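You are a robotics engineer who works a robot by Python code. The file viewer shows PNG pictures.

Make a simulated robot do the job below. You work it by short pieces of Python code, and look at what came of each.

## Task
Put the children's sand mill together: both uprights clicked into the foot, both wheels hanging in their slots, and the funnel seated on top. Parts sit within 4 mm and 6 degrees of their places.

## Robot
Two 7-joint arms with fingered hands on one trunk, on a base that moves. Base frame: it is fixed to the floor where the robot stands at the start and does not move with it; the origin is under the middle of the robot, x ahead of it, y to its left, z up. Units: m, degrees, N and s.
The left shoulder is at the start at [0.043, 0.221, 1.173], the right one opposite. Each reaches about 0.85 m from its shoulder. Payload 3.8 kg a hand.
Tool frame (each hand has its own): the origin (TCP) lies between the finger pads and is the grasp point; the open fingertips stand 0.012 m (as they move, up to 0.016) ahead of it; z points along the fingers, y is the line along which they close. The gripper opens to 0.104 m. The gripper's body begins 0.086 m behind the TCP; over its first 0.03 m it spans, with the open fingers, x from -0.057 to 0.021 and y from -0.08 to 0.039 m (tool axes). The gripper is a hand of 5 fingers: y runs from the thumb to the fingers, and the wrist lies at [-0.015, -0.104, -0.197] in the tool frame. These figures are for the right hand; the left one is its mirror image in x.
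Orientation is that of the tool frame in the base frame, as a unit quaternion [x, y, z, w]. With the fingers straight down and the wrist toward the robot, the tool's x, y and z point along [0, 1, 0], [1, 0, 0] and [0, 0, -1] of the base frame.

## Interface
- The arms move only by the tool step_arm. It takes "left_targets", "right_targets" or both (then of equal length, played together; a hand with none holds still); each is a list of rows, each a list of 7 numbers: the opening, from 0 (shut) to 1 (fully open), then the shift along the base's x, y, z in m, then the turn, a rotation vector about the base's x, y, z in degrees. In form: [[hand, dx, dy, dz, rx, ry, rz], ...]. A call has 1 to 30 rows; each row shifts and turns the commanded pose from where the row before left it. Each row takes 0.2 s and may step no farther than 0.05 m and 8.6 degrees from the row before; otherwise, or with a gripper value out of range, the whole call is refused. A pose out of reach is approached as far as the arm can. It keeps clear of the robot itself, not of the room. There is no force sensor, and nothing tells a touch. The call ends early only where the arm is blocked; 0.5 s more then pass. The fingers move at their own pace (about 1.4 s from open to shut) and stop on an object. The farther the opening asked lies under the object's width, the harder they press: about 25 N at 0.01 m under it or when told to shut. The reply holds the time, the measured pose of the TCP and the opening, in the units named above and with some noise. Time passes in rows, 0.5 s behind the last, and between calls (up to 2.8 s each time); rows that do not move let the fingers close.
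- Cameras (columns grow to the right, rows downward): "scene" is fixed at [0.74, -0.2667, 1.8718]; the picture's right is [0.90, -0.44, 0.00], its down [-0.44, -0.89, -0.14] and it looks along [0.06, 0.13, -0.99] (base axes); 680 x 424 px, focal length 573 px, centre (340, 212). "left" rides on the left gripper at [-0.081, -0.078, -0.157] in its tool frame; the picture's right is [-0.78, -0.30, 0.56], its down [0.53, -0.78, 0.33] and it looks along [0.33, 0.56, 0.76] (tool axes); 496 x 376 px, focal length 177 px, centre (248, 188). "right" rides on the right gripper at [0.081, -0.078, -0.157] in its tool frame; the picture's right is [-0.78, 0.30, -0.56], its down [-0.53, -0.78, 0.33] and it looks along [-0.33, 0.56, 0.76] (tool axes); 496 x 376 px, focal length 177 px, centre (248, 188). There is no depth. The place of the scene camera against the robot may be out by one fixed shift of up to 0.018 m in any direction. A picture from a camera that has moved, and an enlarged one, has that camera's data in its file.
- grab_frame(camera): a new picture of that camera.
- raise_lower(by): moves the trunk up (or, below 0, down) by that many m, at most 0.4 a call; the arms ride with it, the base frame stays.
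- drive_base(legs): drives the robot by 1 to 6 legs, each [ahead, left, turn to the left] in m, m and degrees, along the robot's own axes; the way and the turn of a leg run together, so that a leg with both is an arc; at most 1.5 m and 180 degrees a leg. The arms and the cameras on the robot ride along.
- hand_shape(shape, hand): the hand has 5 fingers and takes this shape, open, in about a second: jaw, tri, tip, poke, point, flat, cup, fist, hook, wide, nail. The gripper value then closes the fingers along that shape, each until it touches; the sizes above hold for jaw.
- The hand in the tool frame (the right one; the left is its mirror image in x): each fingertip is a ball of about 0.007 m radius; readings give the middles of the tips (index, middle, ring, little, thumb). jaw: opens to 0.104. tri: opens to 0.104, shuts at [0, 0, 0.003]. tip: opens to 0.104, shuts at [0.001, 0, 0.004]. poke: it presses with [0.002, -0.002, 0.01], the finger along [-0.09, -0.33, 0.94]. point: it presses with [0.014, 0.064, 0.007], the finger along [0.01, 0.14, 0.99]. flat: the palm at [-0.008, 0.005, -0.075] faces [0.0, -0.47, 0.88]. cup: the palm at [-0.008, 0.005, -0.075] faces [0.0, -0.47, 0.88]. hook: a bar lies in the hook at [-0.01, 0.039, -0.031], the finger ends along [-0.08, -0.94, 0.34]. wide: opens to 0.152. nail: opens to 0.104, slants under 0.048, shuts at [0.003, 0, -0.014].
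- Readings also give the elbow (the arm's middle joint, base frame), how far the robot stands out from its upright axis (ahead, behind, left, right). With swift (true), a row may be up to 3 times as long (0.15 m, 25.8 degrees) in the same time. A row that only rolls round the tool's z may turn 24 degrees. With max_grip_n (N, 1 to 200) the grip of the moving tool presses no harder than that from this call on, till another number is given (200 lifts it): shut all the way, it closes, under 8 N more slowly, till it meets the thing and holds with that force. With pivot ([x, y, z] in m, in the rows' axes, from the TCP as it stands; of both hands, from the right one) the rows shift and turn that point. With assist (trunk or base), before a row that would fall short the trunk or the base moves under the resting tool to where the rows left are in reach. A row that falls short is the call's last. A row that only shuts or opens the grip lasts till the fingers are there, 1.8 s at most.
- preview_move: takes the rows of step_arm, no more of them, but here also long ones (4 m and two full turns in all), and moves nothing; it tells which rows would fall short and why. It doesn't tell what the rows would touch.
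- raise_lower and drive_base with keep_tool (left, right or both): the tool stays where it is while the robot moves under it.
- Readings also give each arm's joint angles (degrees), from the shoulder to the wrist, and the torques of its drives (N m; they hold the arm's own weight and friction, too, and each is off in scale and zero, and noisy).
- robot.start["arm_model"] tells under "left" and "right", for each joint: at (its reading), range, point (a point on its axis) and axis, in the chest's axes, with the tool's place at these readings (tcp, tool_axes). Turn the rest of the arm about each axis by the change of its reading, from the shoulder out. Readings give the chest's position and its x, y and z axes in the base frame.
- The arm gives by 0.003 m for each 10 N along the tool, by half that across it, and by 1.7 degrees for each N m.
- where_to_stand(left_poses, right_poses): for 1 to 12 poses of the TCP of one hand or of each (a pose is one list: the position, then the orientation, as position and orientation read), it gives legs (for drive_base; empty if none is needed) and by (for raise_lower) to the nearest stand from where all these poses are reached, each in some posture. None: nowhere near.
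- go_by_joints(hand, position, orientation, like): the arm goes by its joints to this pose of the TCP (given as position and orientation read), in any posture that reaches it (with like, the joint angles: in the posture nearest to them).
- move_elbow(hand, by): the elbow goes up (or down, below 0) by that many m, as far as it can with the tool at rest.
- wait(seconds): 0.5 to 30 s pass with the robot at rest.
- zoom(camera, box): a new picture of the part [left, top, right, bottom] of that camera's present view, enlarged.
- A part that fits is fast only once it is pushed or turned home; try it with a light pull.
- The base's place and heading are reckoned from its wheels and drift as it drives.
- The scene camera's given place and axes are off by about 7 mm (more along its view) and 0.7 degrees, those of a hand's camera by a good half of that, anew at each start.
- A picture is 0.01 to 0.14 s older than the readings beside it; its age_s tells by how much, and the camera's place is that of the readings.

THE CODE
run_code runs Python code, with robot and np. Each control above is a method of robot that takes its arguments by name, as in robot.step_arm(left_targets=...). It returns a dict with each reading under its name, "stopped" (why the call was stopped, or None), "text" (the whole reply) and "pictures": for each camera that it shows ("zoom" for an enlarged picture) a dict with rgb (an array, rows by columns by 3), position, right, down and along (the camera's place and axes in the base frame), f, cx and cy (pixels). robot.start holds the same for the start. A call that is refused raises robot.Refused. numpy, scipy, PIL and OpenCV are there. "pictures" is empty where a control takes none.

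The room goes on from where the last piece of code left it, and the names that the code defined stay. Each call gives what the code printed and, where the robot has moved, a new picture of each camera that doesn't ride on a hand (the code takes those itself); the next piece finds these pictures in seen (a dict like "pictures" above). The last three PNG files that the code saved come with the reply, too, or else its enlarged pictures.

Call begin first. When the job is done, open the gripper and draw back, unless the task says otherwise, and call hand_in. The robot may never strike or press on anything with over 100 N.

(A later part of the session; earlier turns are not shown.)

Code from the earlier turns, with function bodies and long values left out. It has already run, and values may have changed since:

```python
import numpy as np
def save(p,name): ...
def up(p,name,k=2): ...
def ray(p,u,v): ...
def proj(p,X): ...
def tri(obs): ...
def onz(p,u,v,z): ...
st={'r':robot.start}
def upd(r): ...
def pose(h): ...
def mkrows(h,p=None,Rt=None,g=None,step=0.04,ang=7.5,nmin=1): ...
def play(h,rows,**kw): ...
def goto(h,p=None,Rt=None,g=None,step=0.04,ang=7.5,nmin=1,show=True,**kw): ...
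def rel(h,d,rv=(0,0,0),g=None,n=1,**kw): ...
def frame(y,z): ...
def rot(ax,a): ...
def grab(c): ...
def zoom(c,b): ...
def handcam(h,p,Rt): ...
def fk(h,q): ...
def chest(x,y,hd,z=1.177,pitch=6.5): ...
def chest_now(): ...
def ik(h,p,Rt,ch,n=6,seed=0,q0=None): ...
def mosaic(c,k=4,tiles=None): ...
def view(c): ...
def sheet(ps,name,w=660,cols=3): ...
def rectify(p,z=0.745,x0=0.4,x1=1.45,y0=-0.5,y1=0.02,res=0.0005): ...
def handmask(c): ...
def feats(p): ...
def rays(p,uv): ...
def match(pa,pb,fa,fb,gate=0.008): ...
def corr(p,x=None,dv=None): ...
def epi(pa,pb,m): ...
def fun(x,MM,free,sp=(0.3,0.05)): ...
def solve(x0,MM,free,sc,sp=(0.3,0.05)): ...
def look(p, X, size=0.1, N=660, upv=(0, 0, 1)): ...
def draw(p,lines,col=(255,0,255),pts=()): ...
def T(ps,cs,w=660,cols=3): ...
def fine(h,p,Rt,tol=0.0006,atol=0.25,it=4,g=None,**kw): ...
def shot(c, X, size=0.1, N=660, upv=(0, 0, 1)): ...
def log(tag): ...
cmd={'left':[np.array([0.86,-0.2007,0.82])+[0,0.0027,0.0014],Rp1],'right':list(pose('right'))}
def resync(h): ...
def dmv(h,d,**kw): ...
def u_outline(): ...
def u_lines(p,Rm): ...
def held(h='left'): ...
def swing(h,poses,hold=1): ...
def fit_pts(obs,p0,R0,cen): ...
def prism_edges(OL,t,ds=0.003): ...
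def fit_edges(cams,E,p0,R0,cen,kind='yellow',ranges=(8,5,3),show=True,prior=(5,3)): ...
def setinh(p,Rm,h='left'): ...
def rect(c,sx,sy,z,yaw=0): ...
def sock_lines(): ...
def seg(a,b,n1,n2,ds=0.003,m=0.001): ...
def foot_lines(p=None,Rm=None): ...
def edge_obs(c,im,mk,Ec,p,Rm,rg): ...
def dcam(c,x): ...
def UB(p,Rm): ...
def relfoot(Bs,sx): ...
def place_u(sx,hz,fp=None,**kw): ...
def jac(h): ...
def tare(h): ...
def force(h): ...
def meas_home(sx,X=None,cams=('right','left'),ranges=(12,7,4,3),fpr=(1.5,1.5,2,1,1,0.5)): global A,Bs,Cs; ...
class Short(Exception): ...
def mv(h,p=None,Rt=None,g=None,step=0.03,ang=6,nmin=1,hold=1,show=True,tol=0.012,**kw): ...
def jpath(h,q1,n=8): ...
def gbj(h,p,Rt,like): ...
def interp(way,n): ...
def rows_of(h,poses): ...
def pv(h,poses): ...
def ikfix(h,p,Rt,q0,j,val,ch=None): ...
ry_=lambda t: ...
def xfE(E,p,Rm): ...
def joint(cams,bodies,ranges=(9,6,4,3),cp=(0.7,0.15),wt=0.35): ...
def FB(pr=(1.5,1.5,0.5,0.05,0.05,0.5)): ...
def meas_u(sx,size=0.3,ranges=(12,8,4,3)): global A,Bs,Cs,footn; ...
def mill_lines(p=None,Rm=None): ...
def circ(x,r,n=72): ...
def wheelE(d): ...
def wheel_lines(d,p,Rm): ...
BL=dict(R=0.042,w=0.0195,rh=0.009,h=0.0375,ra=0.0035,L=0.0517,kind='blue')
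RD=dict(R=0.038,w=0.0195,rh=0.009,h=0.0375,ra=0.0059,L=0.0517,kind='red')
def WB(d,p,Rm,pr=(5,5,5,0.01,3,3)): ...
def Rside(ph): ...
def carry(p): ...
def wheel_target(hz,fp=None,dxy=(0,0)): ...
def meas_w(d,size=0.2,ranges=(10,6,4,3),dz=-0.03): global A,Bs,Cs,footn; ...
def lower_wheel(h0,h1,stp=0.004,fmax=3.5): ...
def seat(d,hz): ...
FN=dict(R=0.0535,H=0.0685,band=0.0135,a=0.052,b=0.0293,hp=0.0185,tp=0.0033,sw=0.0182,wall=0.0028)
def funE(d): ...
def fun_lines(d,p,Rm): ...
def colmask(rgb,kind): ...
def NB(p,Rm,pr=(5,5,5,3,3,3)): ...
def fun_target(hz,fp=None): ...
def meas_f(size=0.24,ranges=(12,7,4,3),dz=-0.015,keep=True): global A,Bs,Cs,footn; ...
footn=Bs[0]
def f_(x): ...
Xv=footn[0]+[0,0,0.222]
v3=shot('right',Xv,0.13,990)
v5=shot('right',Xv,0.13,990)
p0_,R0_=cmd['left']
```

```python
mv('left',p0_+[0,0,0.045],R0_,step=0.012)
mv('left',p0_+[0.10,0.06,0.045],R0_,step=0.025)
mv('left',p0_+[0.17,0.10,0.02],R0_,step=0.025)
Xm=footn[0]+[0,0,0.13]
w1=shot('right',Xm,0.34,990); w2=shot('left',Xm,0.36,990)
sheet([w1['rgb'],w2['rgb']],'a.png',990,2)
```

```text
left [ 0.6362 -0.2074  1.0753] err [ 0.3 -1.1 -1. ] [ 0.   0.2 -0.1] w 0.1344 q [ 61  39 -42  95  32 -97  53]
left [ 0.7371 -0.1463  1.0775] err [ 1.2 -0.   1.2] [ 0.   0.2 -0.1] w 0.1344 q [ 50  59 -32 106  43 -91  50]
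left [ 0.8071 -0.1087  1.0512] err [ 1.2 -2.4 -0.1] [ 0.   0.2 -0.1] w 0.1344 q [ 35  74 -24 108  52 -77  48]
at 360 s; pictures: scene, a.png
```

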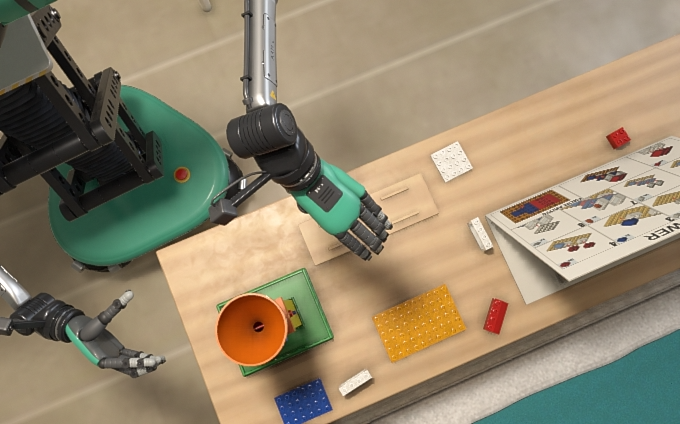

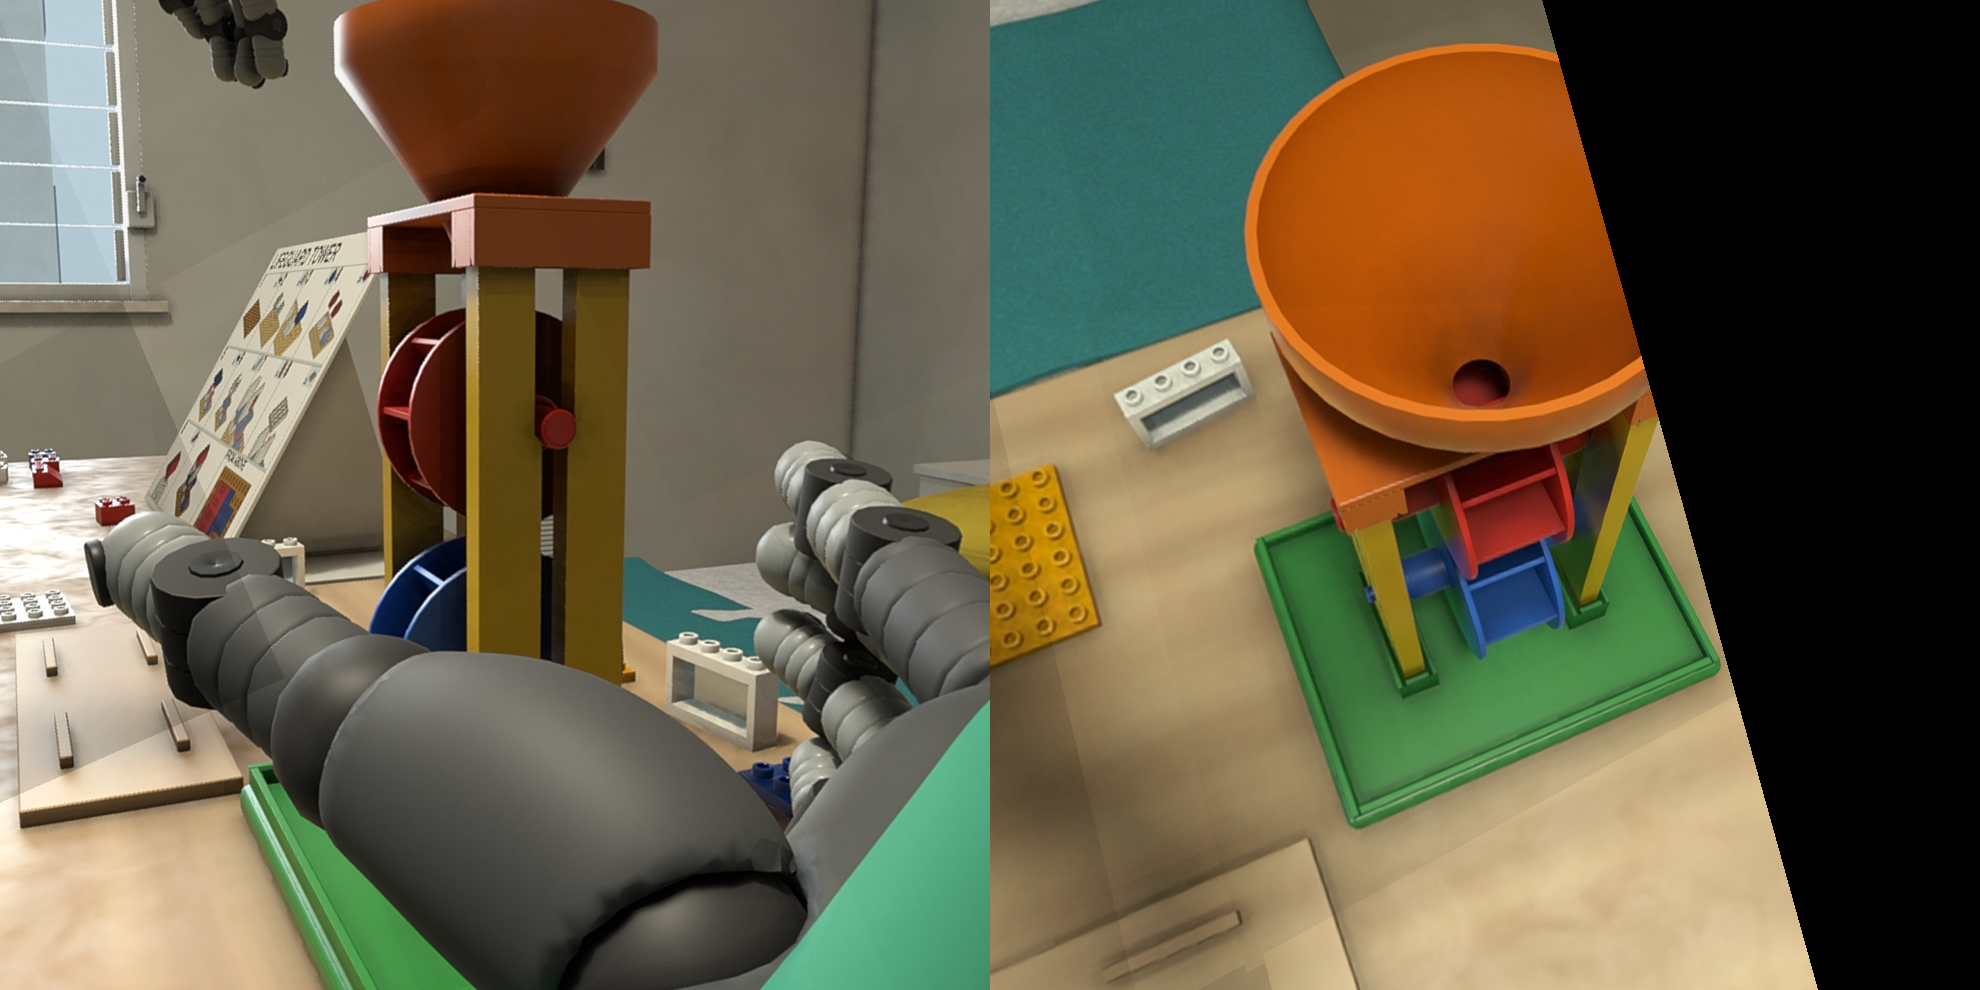

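```python
print(BL,RD)
Xm=footn[0]+[0,0,0.14]
Aw=[shot('right',Xm,0.30,990),shot('left',Xm,0.30,990)]
Bs,Cs=joint(Aw,[FB(),WB(BL,*seat(BL,0.072)),WB(RD,*seat(RD,0.158)),NB(footn[0]+[0,0,0.2045],footn[1])],ranges=(10,7,4,3),cp=(1.5,0.2))
fp,fR=Bs[0]
for nm,B in zip(['blue','red','funnel'],Bs[1:]):
    print(nm,np.round(fR.inv().apply(B[0]-fp)*1000,1),np.round((fR.inv()*B[1]).as_matrix(),3).tolist())
ims=[]
for a_ in Cs:
    a_=draw(a_,fun_lines(FN,*Bs[3]),(0,255,255)); a_=draw(a_,wheel_lines(BL,*Bs[1]),(255,255,0)); a_=draw(a_,wheel_lines(RD,*Bs[2]),(0,255,0)); ims.append(a_)
sheet(ims,'a.png',990,2)
from PIL import Image
s0=robot.start['pictures']['scene']['rgb']; s1=robot.grab_frame(camera='scene')['pictures']['scene']['rgb']
Image.fromarray(np.hstack([s0,s1])).resize((2040,636)).save('b.png')
```

```text
{'R': 0.0418, 'w': 0.018, 'rh': 0.009, 'h': 0.0375, 'ra': 0.0035, 'L': 0.052, 'kind': 'blue'} {'R': 0.0357, 'w': 0.018, 'rh': 0.009, 'h': 0.0375, 'ra': 0.0059, 'L': 0.052, 'kind': 'red'}
n [22, 163, 195, 126, 37, 61, 25, 49, 74, 47, 87, 167] med 0.37 cams [ 0.3  -0.05 -0.69 -0.05 -0.03 -0.03  0.35  1.28  0.78  0.01  0.1   0.1 ]
blue [-3.1  0.1 71.2] [[0.997, 0.027, 0.066], [-0.027, 1.0, -0.001], [-0.066, -0.001, 0.998]]
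red [ -0.8  -0.2 157.3] [[0.999, 0.031, 0.012], [-0.031, 1.0, -0.0], [-0.012, -0.0, 1.0]]
funnel [  0.4  -0.8 205.4] [[1.0, -0.005, -0.007], [0.005, 1.0, 0.002], [0.007, -0.002, 1.0]]
at 360 s; pictures: a.png
```

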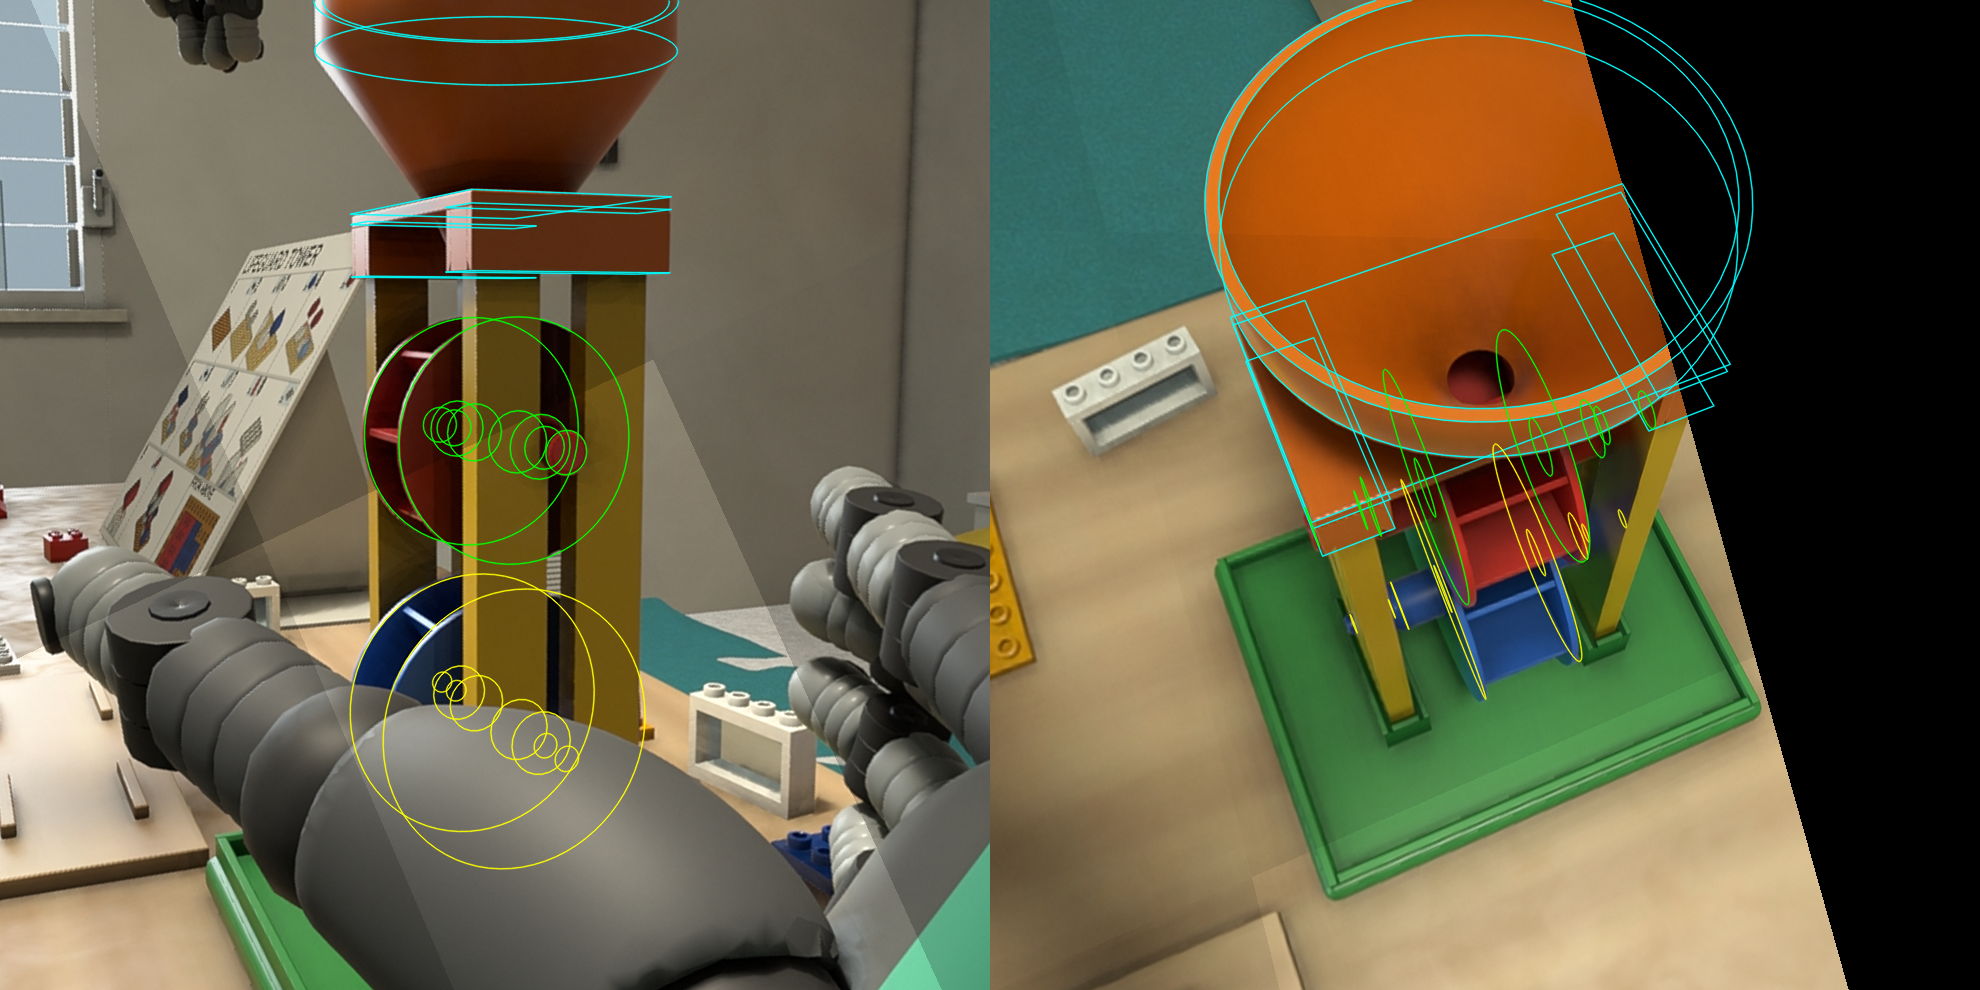

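```python
import os; print(os.getcwd(), [f for f in os.listdir('.') if f.endswith('.png')])
print(cmd['right'][0], pose('right')[0], Aw[0]['position'], Aw[1]['position'])
pl,Rl=cmd['left']; pr_,Rr=cmd['right']
pv('left',[(pl+[0.02,0.02,-0.08],rot('z',-25)*Rl),(pl+[0.02,0.04,-0.17],rot('z',-45)*Rl)])
pv('right',[(pr_+[-0.04,-0.03,0],Rr),(pr_+[-0.05,-0.04,-0.08],Rr)])
sheet([s0,s1],'b.png',1020,2)
```

```text
/workdir/runs/start0 ['l1.png', 'r1.png', 'r.png', 'l2.png', 'a.png', 'c.png', 's.png', 'z0.png', 'sheet.png', 'z1.png', 'l.png', 'z2.png', 'b.png']
[ 0.45 -0.13  0.91] [ 0.4497 -0.1312  0.9115] [ 0.2814 -0.0554  0.9498] [ 0.6955 -0.0737  1.2064]
every row is in reach
every row is in reach
at 360 s; pictures: scene
```

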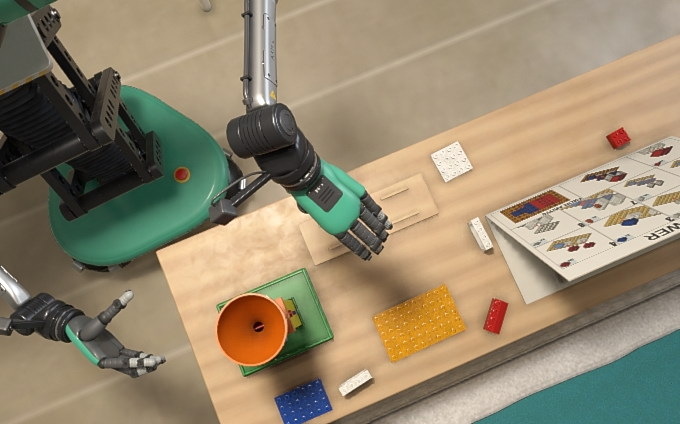

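```python
mv('left',pl+[0.02,0.02,-0.08],rot('z',-25)*Rl,step=0.025)
mv('left',pl+[0.02,0.04,-0.17],rot('z',-45)*Rl,step=0.025)
mv('right',pr_+[-0.04,-0.03,0],Rr,step=0.025)
mv('right',pr_+[-0.05,-0.04,-0.08],Rr,step=0.025)
Xm=footn[0]+[0,0,0.12]
Aw=[shot('right',Xm,0.30,990),shot('left',Xm,0.28,990)]
Bs,Cs=joint(Aw,[FB(),WB(BL,*seat(BL,0.072)),WB(RD,*seat(RD,0.158)),NB(footn[0]+[0,0,0.2045],footn[1])],ranges=(10,7,4,3),cp=(1.5,0.2))
fp,fR=Bs[0]
for nm,B in zip(['blue','red','funnel'],Bs[1:]):
    print(nm,np.round(fR.inv().apply(B[0]-fp)*1000,1),np.round((fR.inv()*B[1]).as_rotvec(degrees=True),1).tolist())
ims=[]
for a_ in Cs:
    a_=draw(a_,fun_lines(FN,*Bs[3]),(0,255,255)); a_=draw(a_,wheel_lines(BL,*Bs[1]),(255,255,0)); a_=draw(a_,wheel_lines(RD,*Bs[2]),(0,255,0)); ims.append(a_)
sheet(ims,'a.png',990,2)
sheet(Aw,'c.png',990,2)
```

```text
left [ 0.8265 -0.0876  0.9718] err [ 0.6 -1.3  0.5] [-0.1  0.   0.1] w 0.1344 q [ 19  87 -26 103  72 -44  19]
left [ 0.8269 -0.0663  0.8798] err [ 1.  -0.  -1.5] [0.1 0.1 0.3] w 0.1344 q [ 13  81 -30  92  94 -35 -23]
right [ 0.4099 -0.1603  0.9116] err [-0.1 -0.3  1.6] [0.2 0.  0. ] w 0.1034 q [ 14   1 -14  63 130 -45 -28]
right [ 0.3983 -0.1706  0.8322] err [-1.7 -0.6  2.2] [0.1 0.  0.1] w 0.1034 q [ 36  -4  -8  12 139 -67 -51]
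n [86, 216, 239, 106, 62, 274, 71, 82, 76, 80, 156, 145] med 0.52 cams [-0.57  0.48 -1.42 -0.01  0.06  0.02 -0.67 -0.88 -0.69 -0.01 -0.02  0.05]
blue [-1.7  0.1 71.3] [0.0, 0.8, -1.2]
red [ -0.4  -0.1 157.7] [0.0, 0.6, -0.9]
funnel [ -1.6  -1.4 203.4] [0.4, -1.2, -1.7]
at 365 s; pictures: scene, a.png, c.png
```

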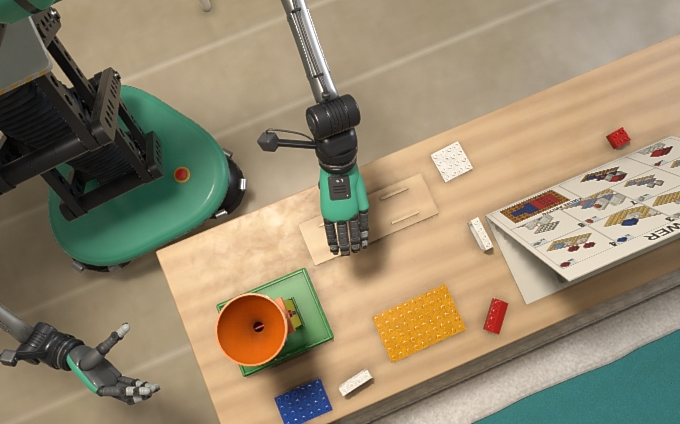

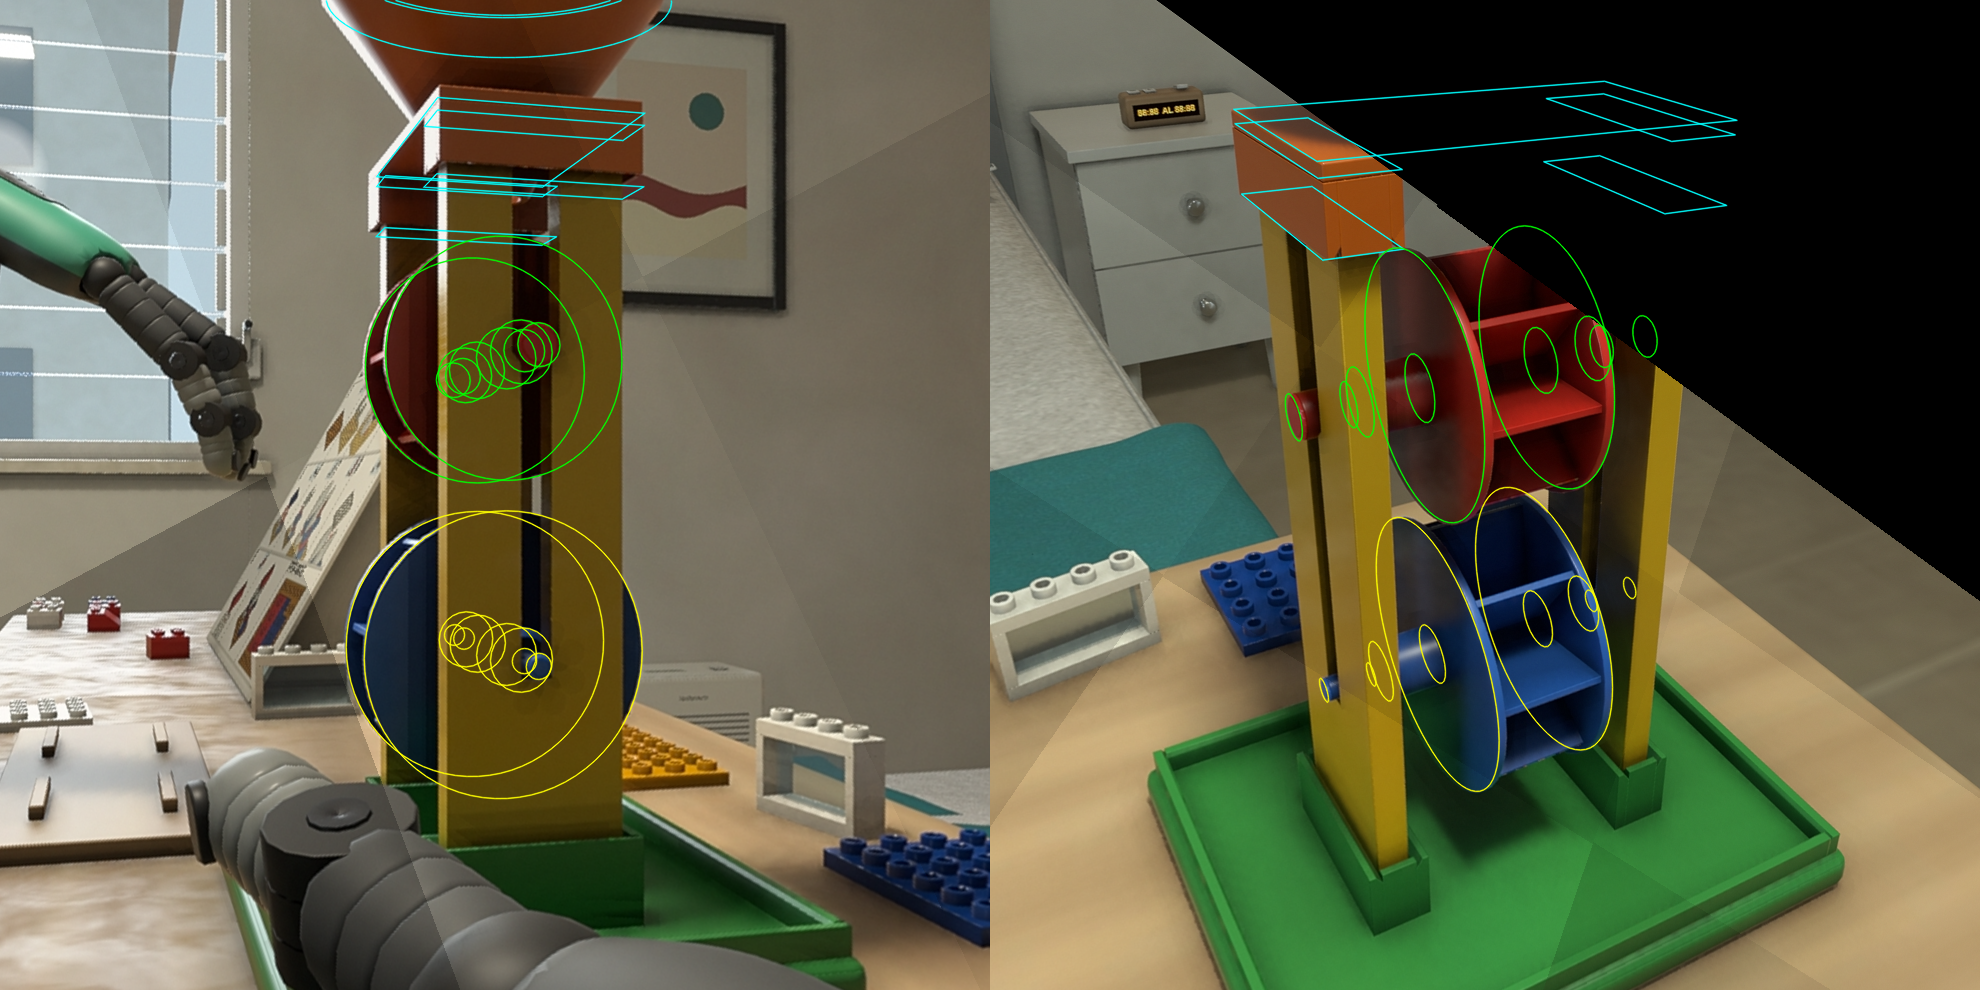

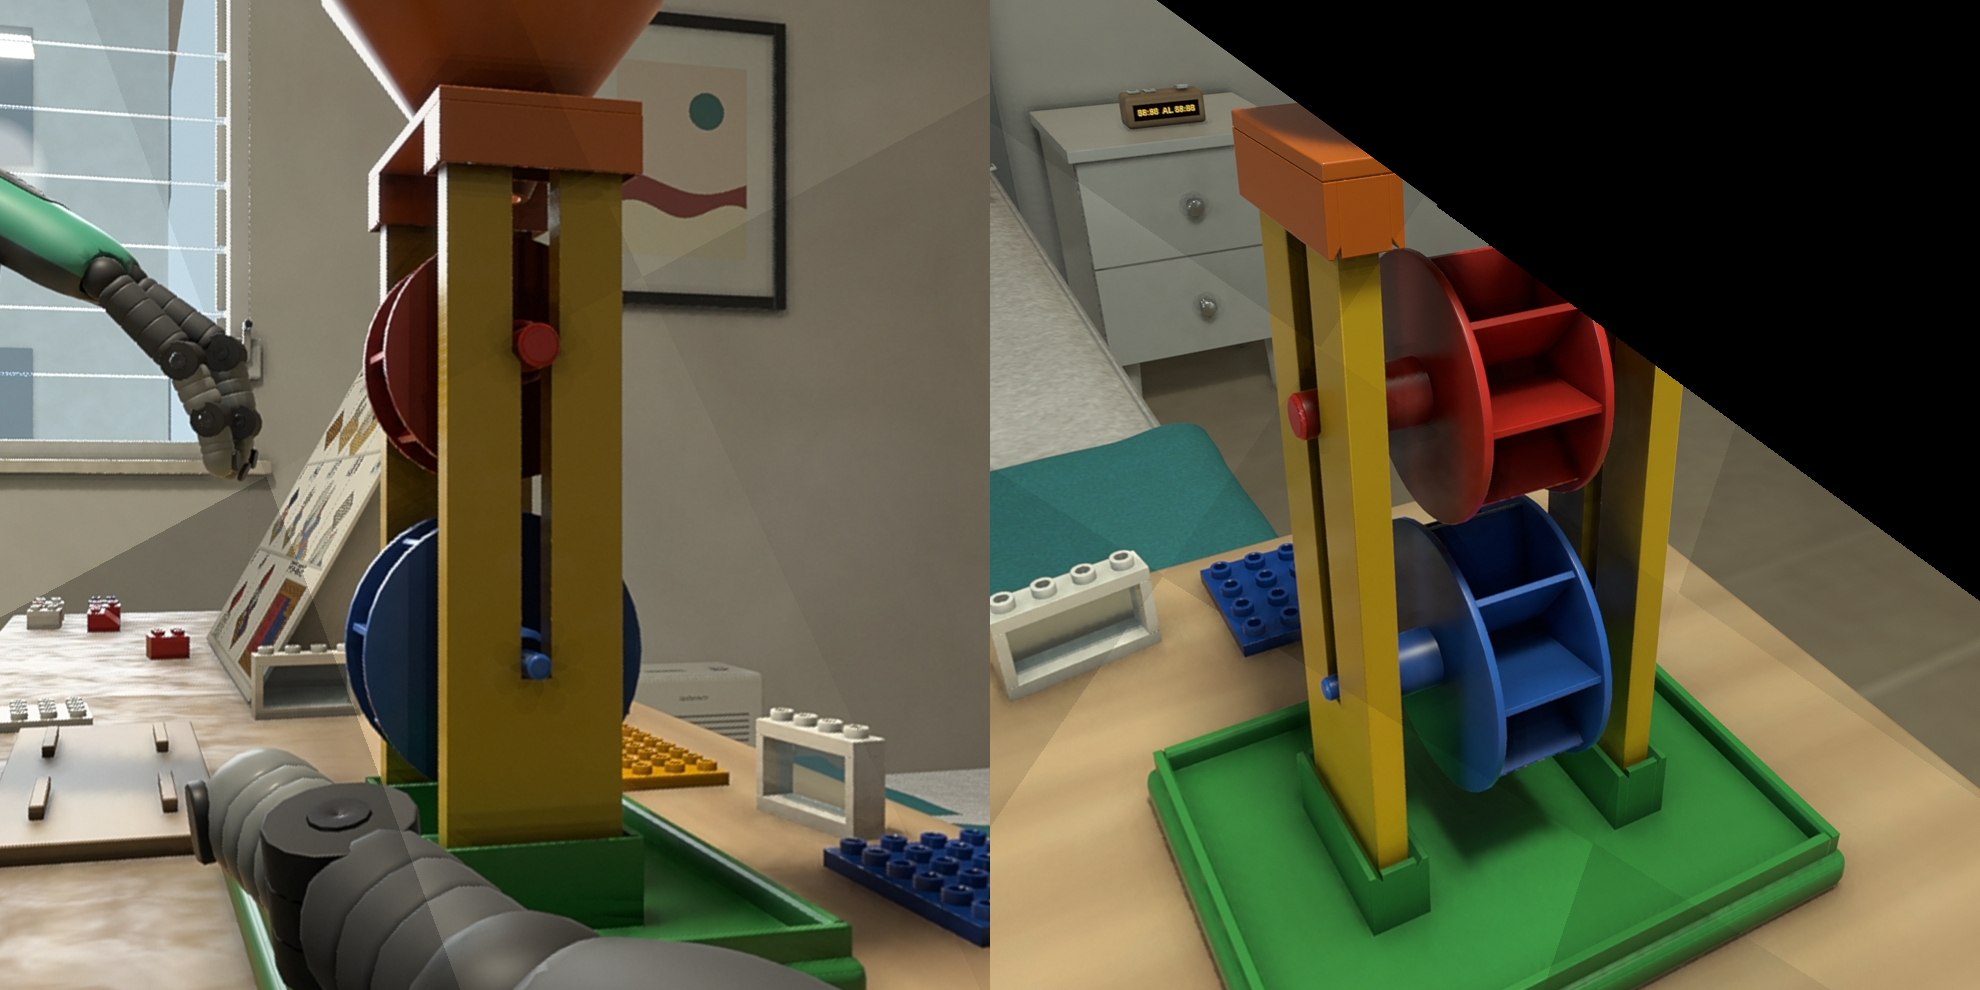

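View /workdir/runs/start0/b.png

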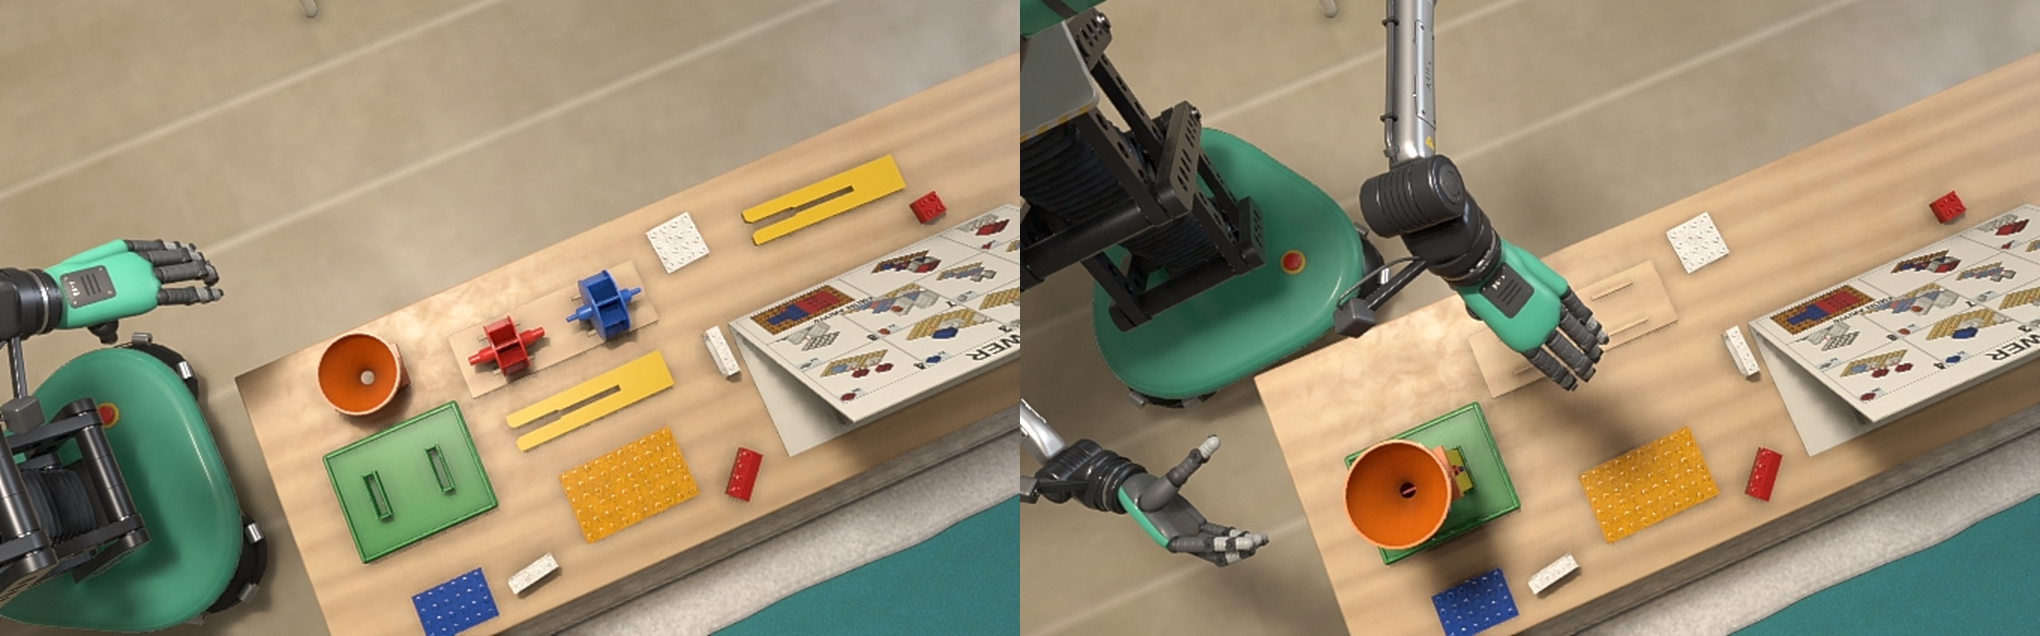

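```python
pl2,Rl2=cmd['left']; pr2,Rr2=cmd['right']
wl=[(pl2+[0.0,0.03,0.08],Rl2),(pl2+[0.0,0.12,0.11],Rl2)]
wr=[(pr2+[-0.08,0.02,0.05],Rr2)]
tl=robot.preview_move(left_targets=rows_of('left',wl))['text'].split('\n')[0]; tr=robot.preview_move(right_targets=rows_of('right',wr))['text'].split('\n')[0]
print(tl,'|',tr)
if 'every row' in tl:
    for p_,R_ in wl: mv('left',p_,R_,g=1.0,step=0.025)
if 'every row' in tr:
    for p_,R_ in wr: mv('right',p_,R_,g=1.0,step=0.025)
robot.wait(seconds=2)
Aw=[shot('right',footn[0]+[0,0,0.14],0.36,990),shot('scene',footn[0]+[0,0,0.14],0.30,990,upv=(0,1,0))]
sheet(Aw,'a.png',990,2)
```

```text
every row is in reach | every row is in reach
left [ 0.8272 -0.0367  0.9599] err [ 1.3 -0.4 -1.4] [-0.   0.2  0.4] w 0.1522 q [ 13 102 -34 104 113 -29 -25]
left [0.8281 0.0528 0.9903] err [ 2.2 -0.9 -1. ] [-0.   0.2  0.4] w 0.1522 q [ 34 120 -61 119 132 -24 -42]
right [ 0.319  -0.1516  0.8811] err [-1.  -1.6  1.1] [0.1 0.3 0.1] w 0.1034 q [ 13  11 -14  60 140 -53 -31]
at 371 s; pictures: scene, a.png
```

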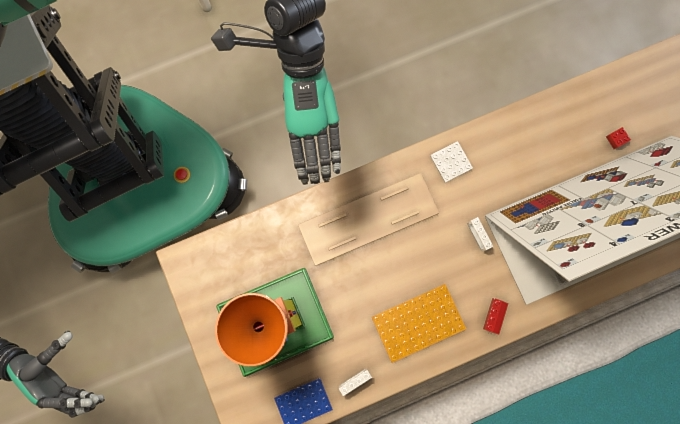

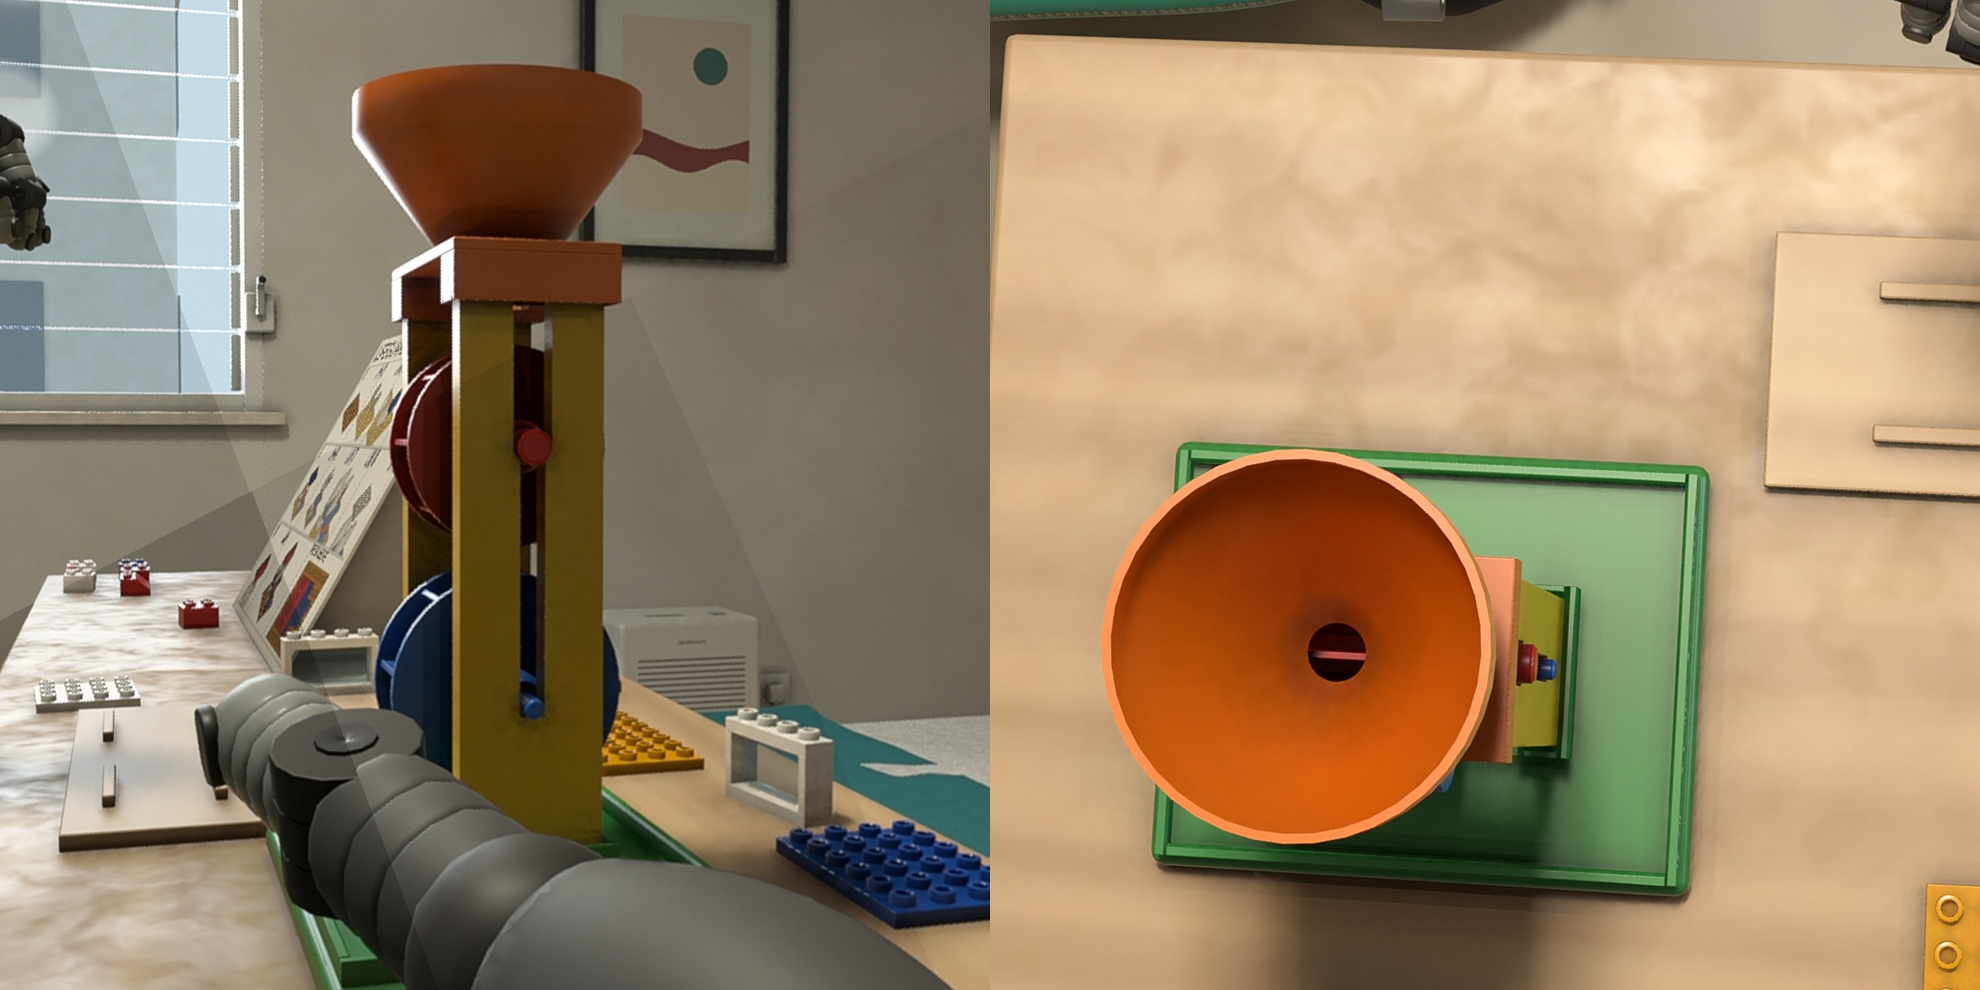

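Request:
hand_in()

```text
Handed in.
```

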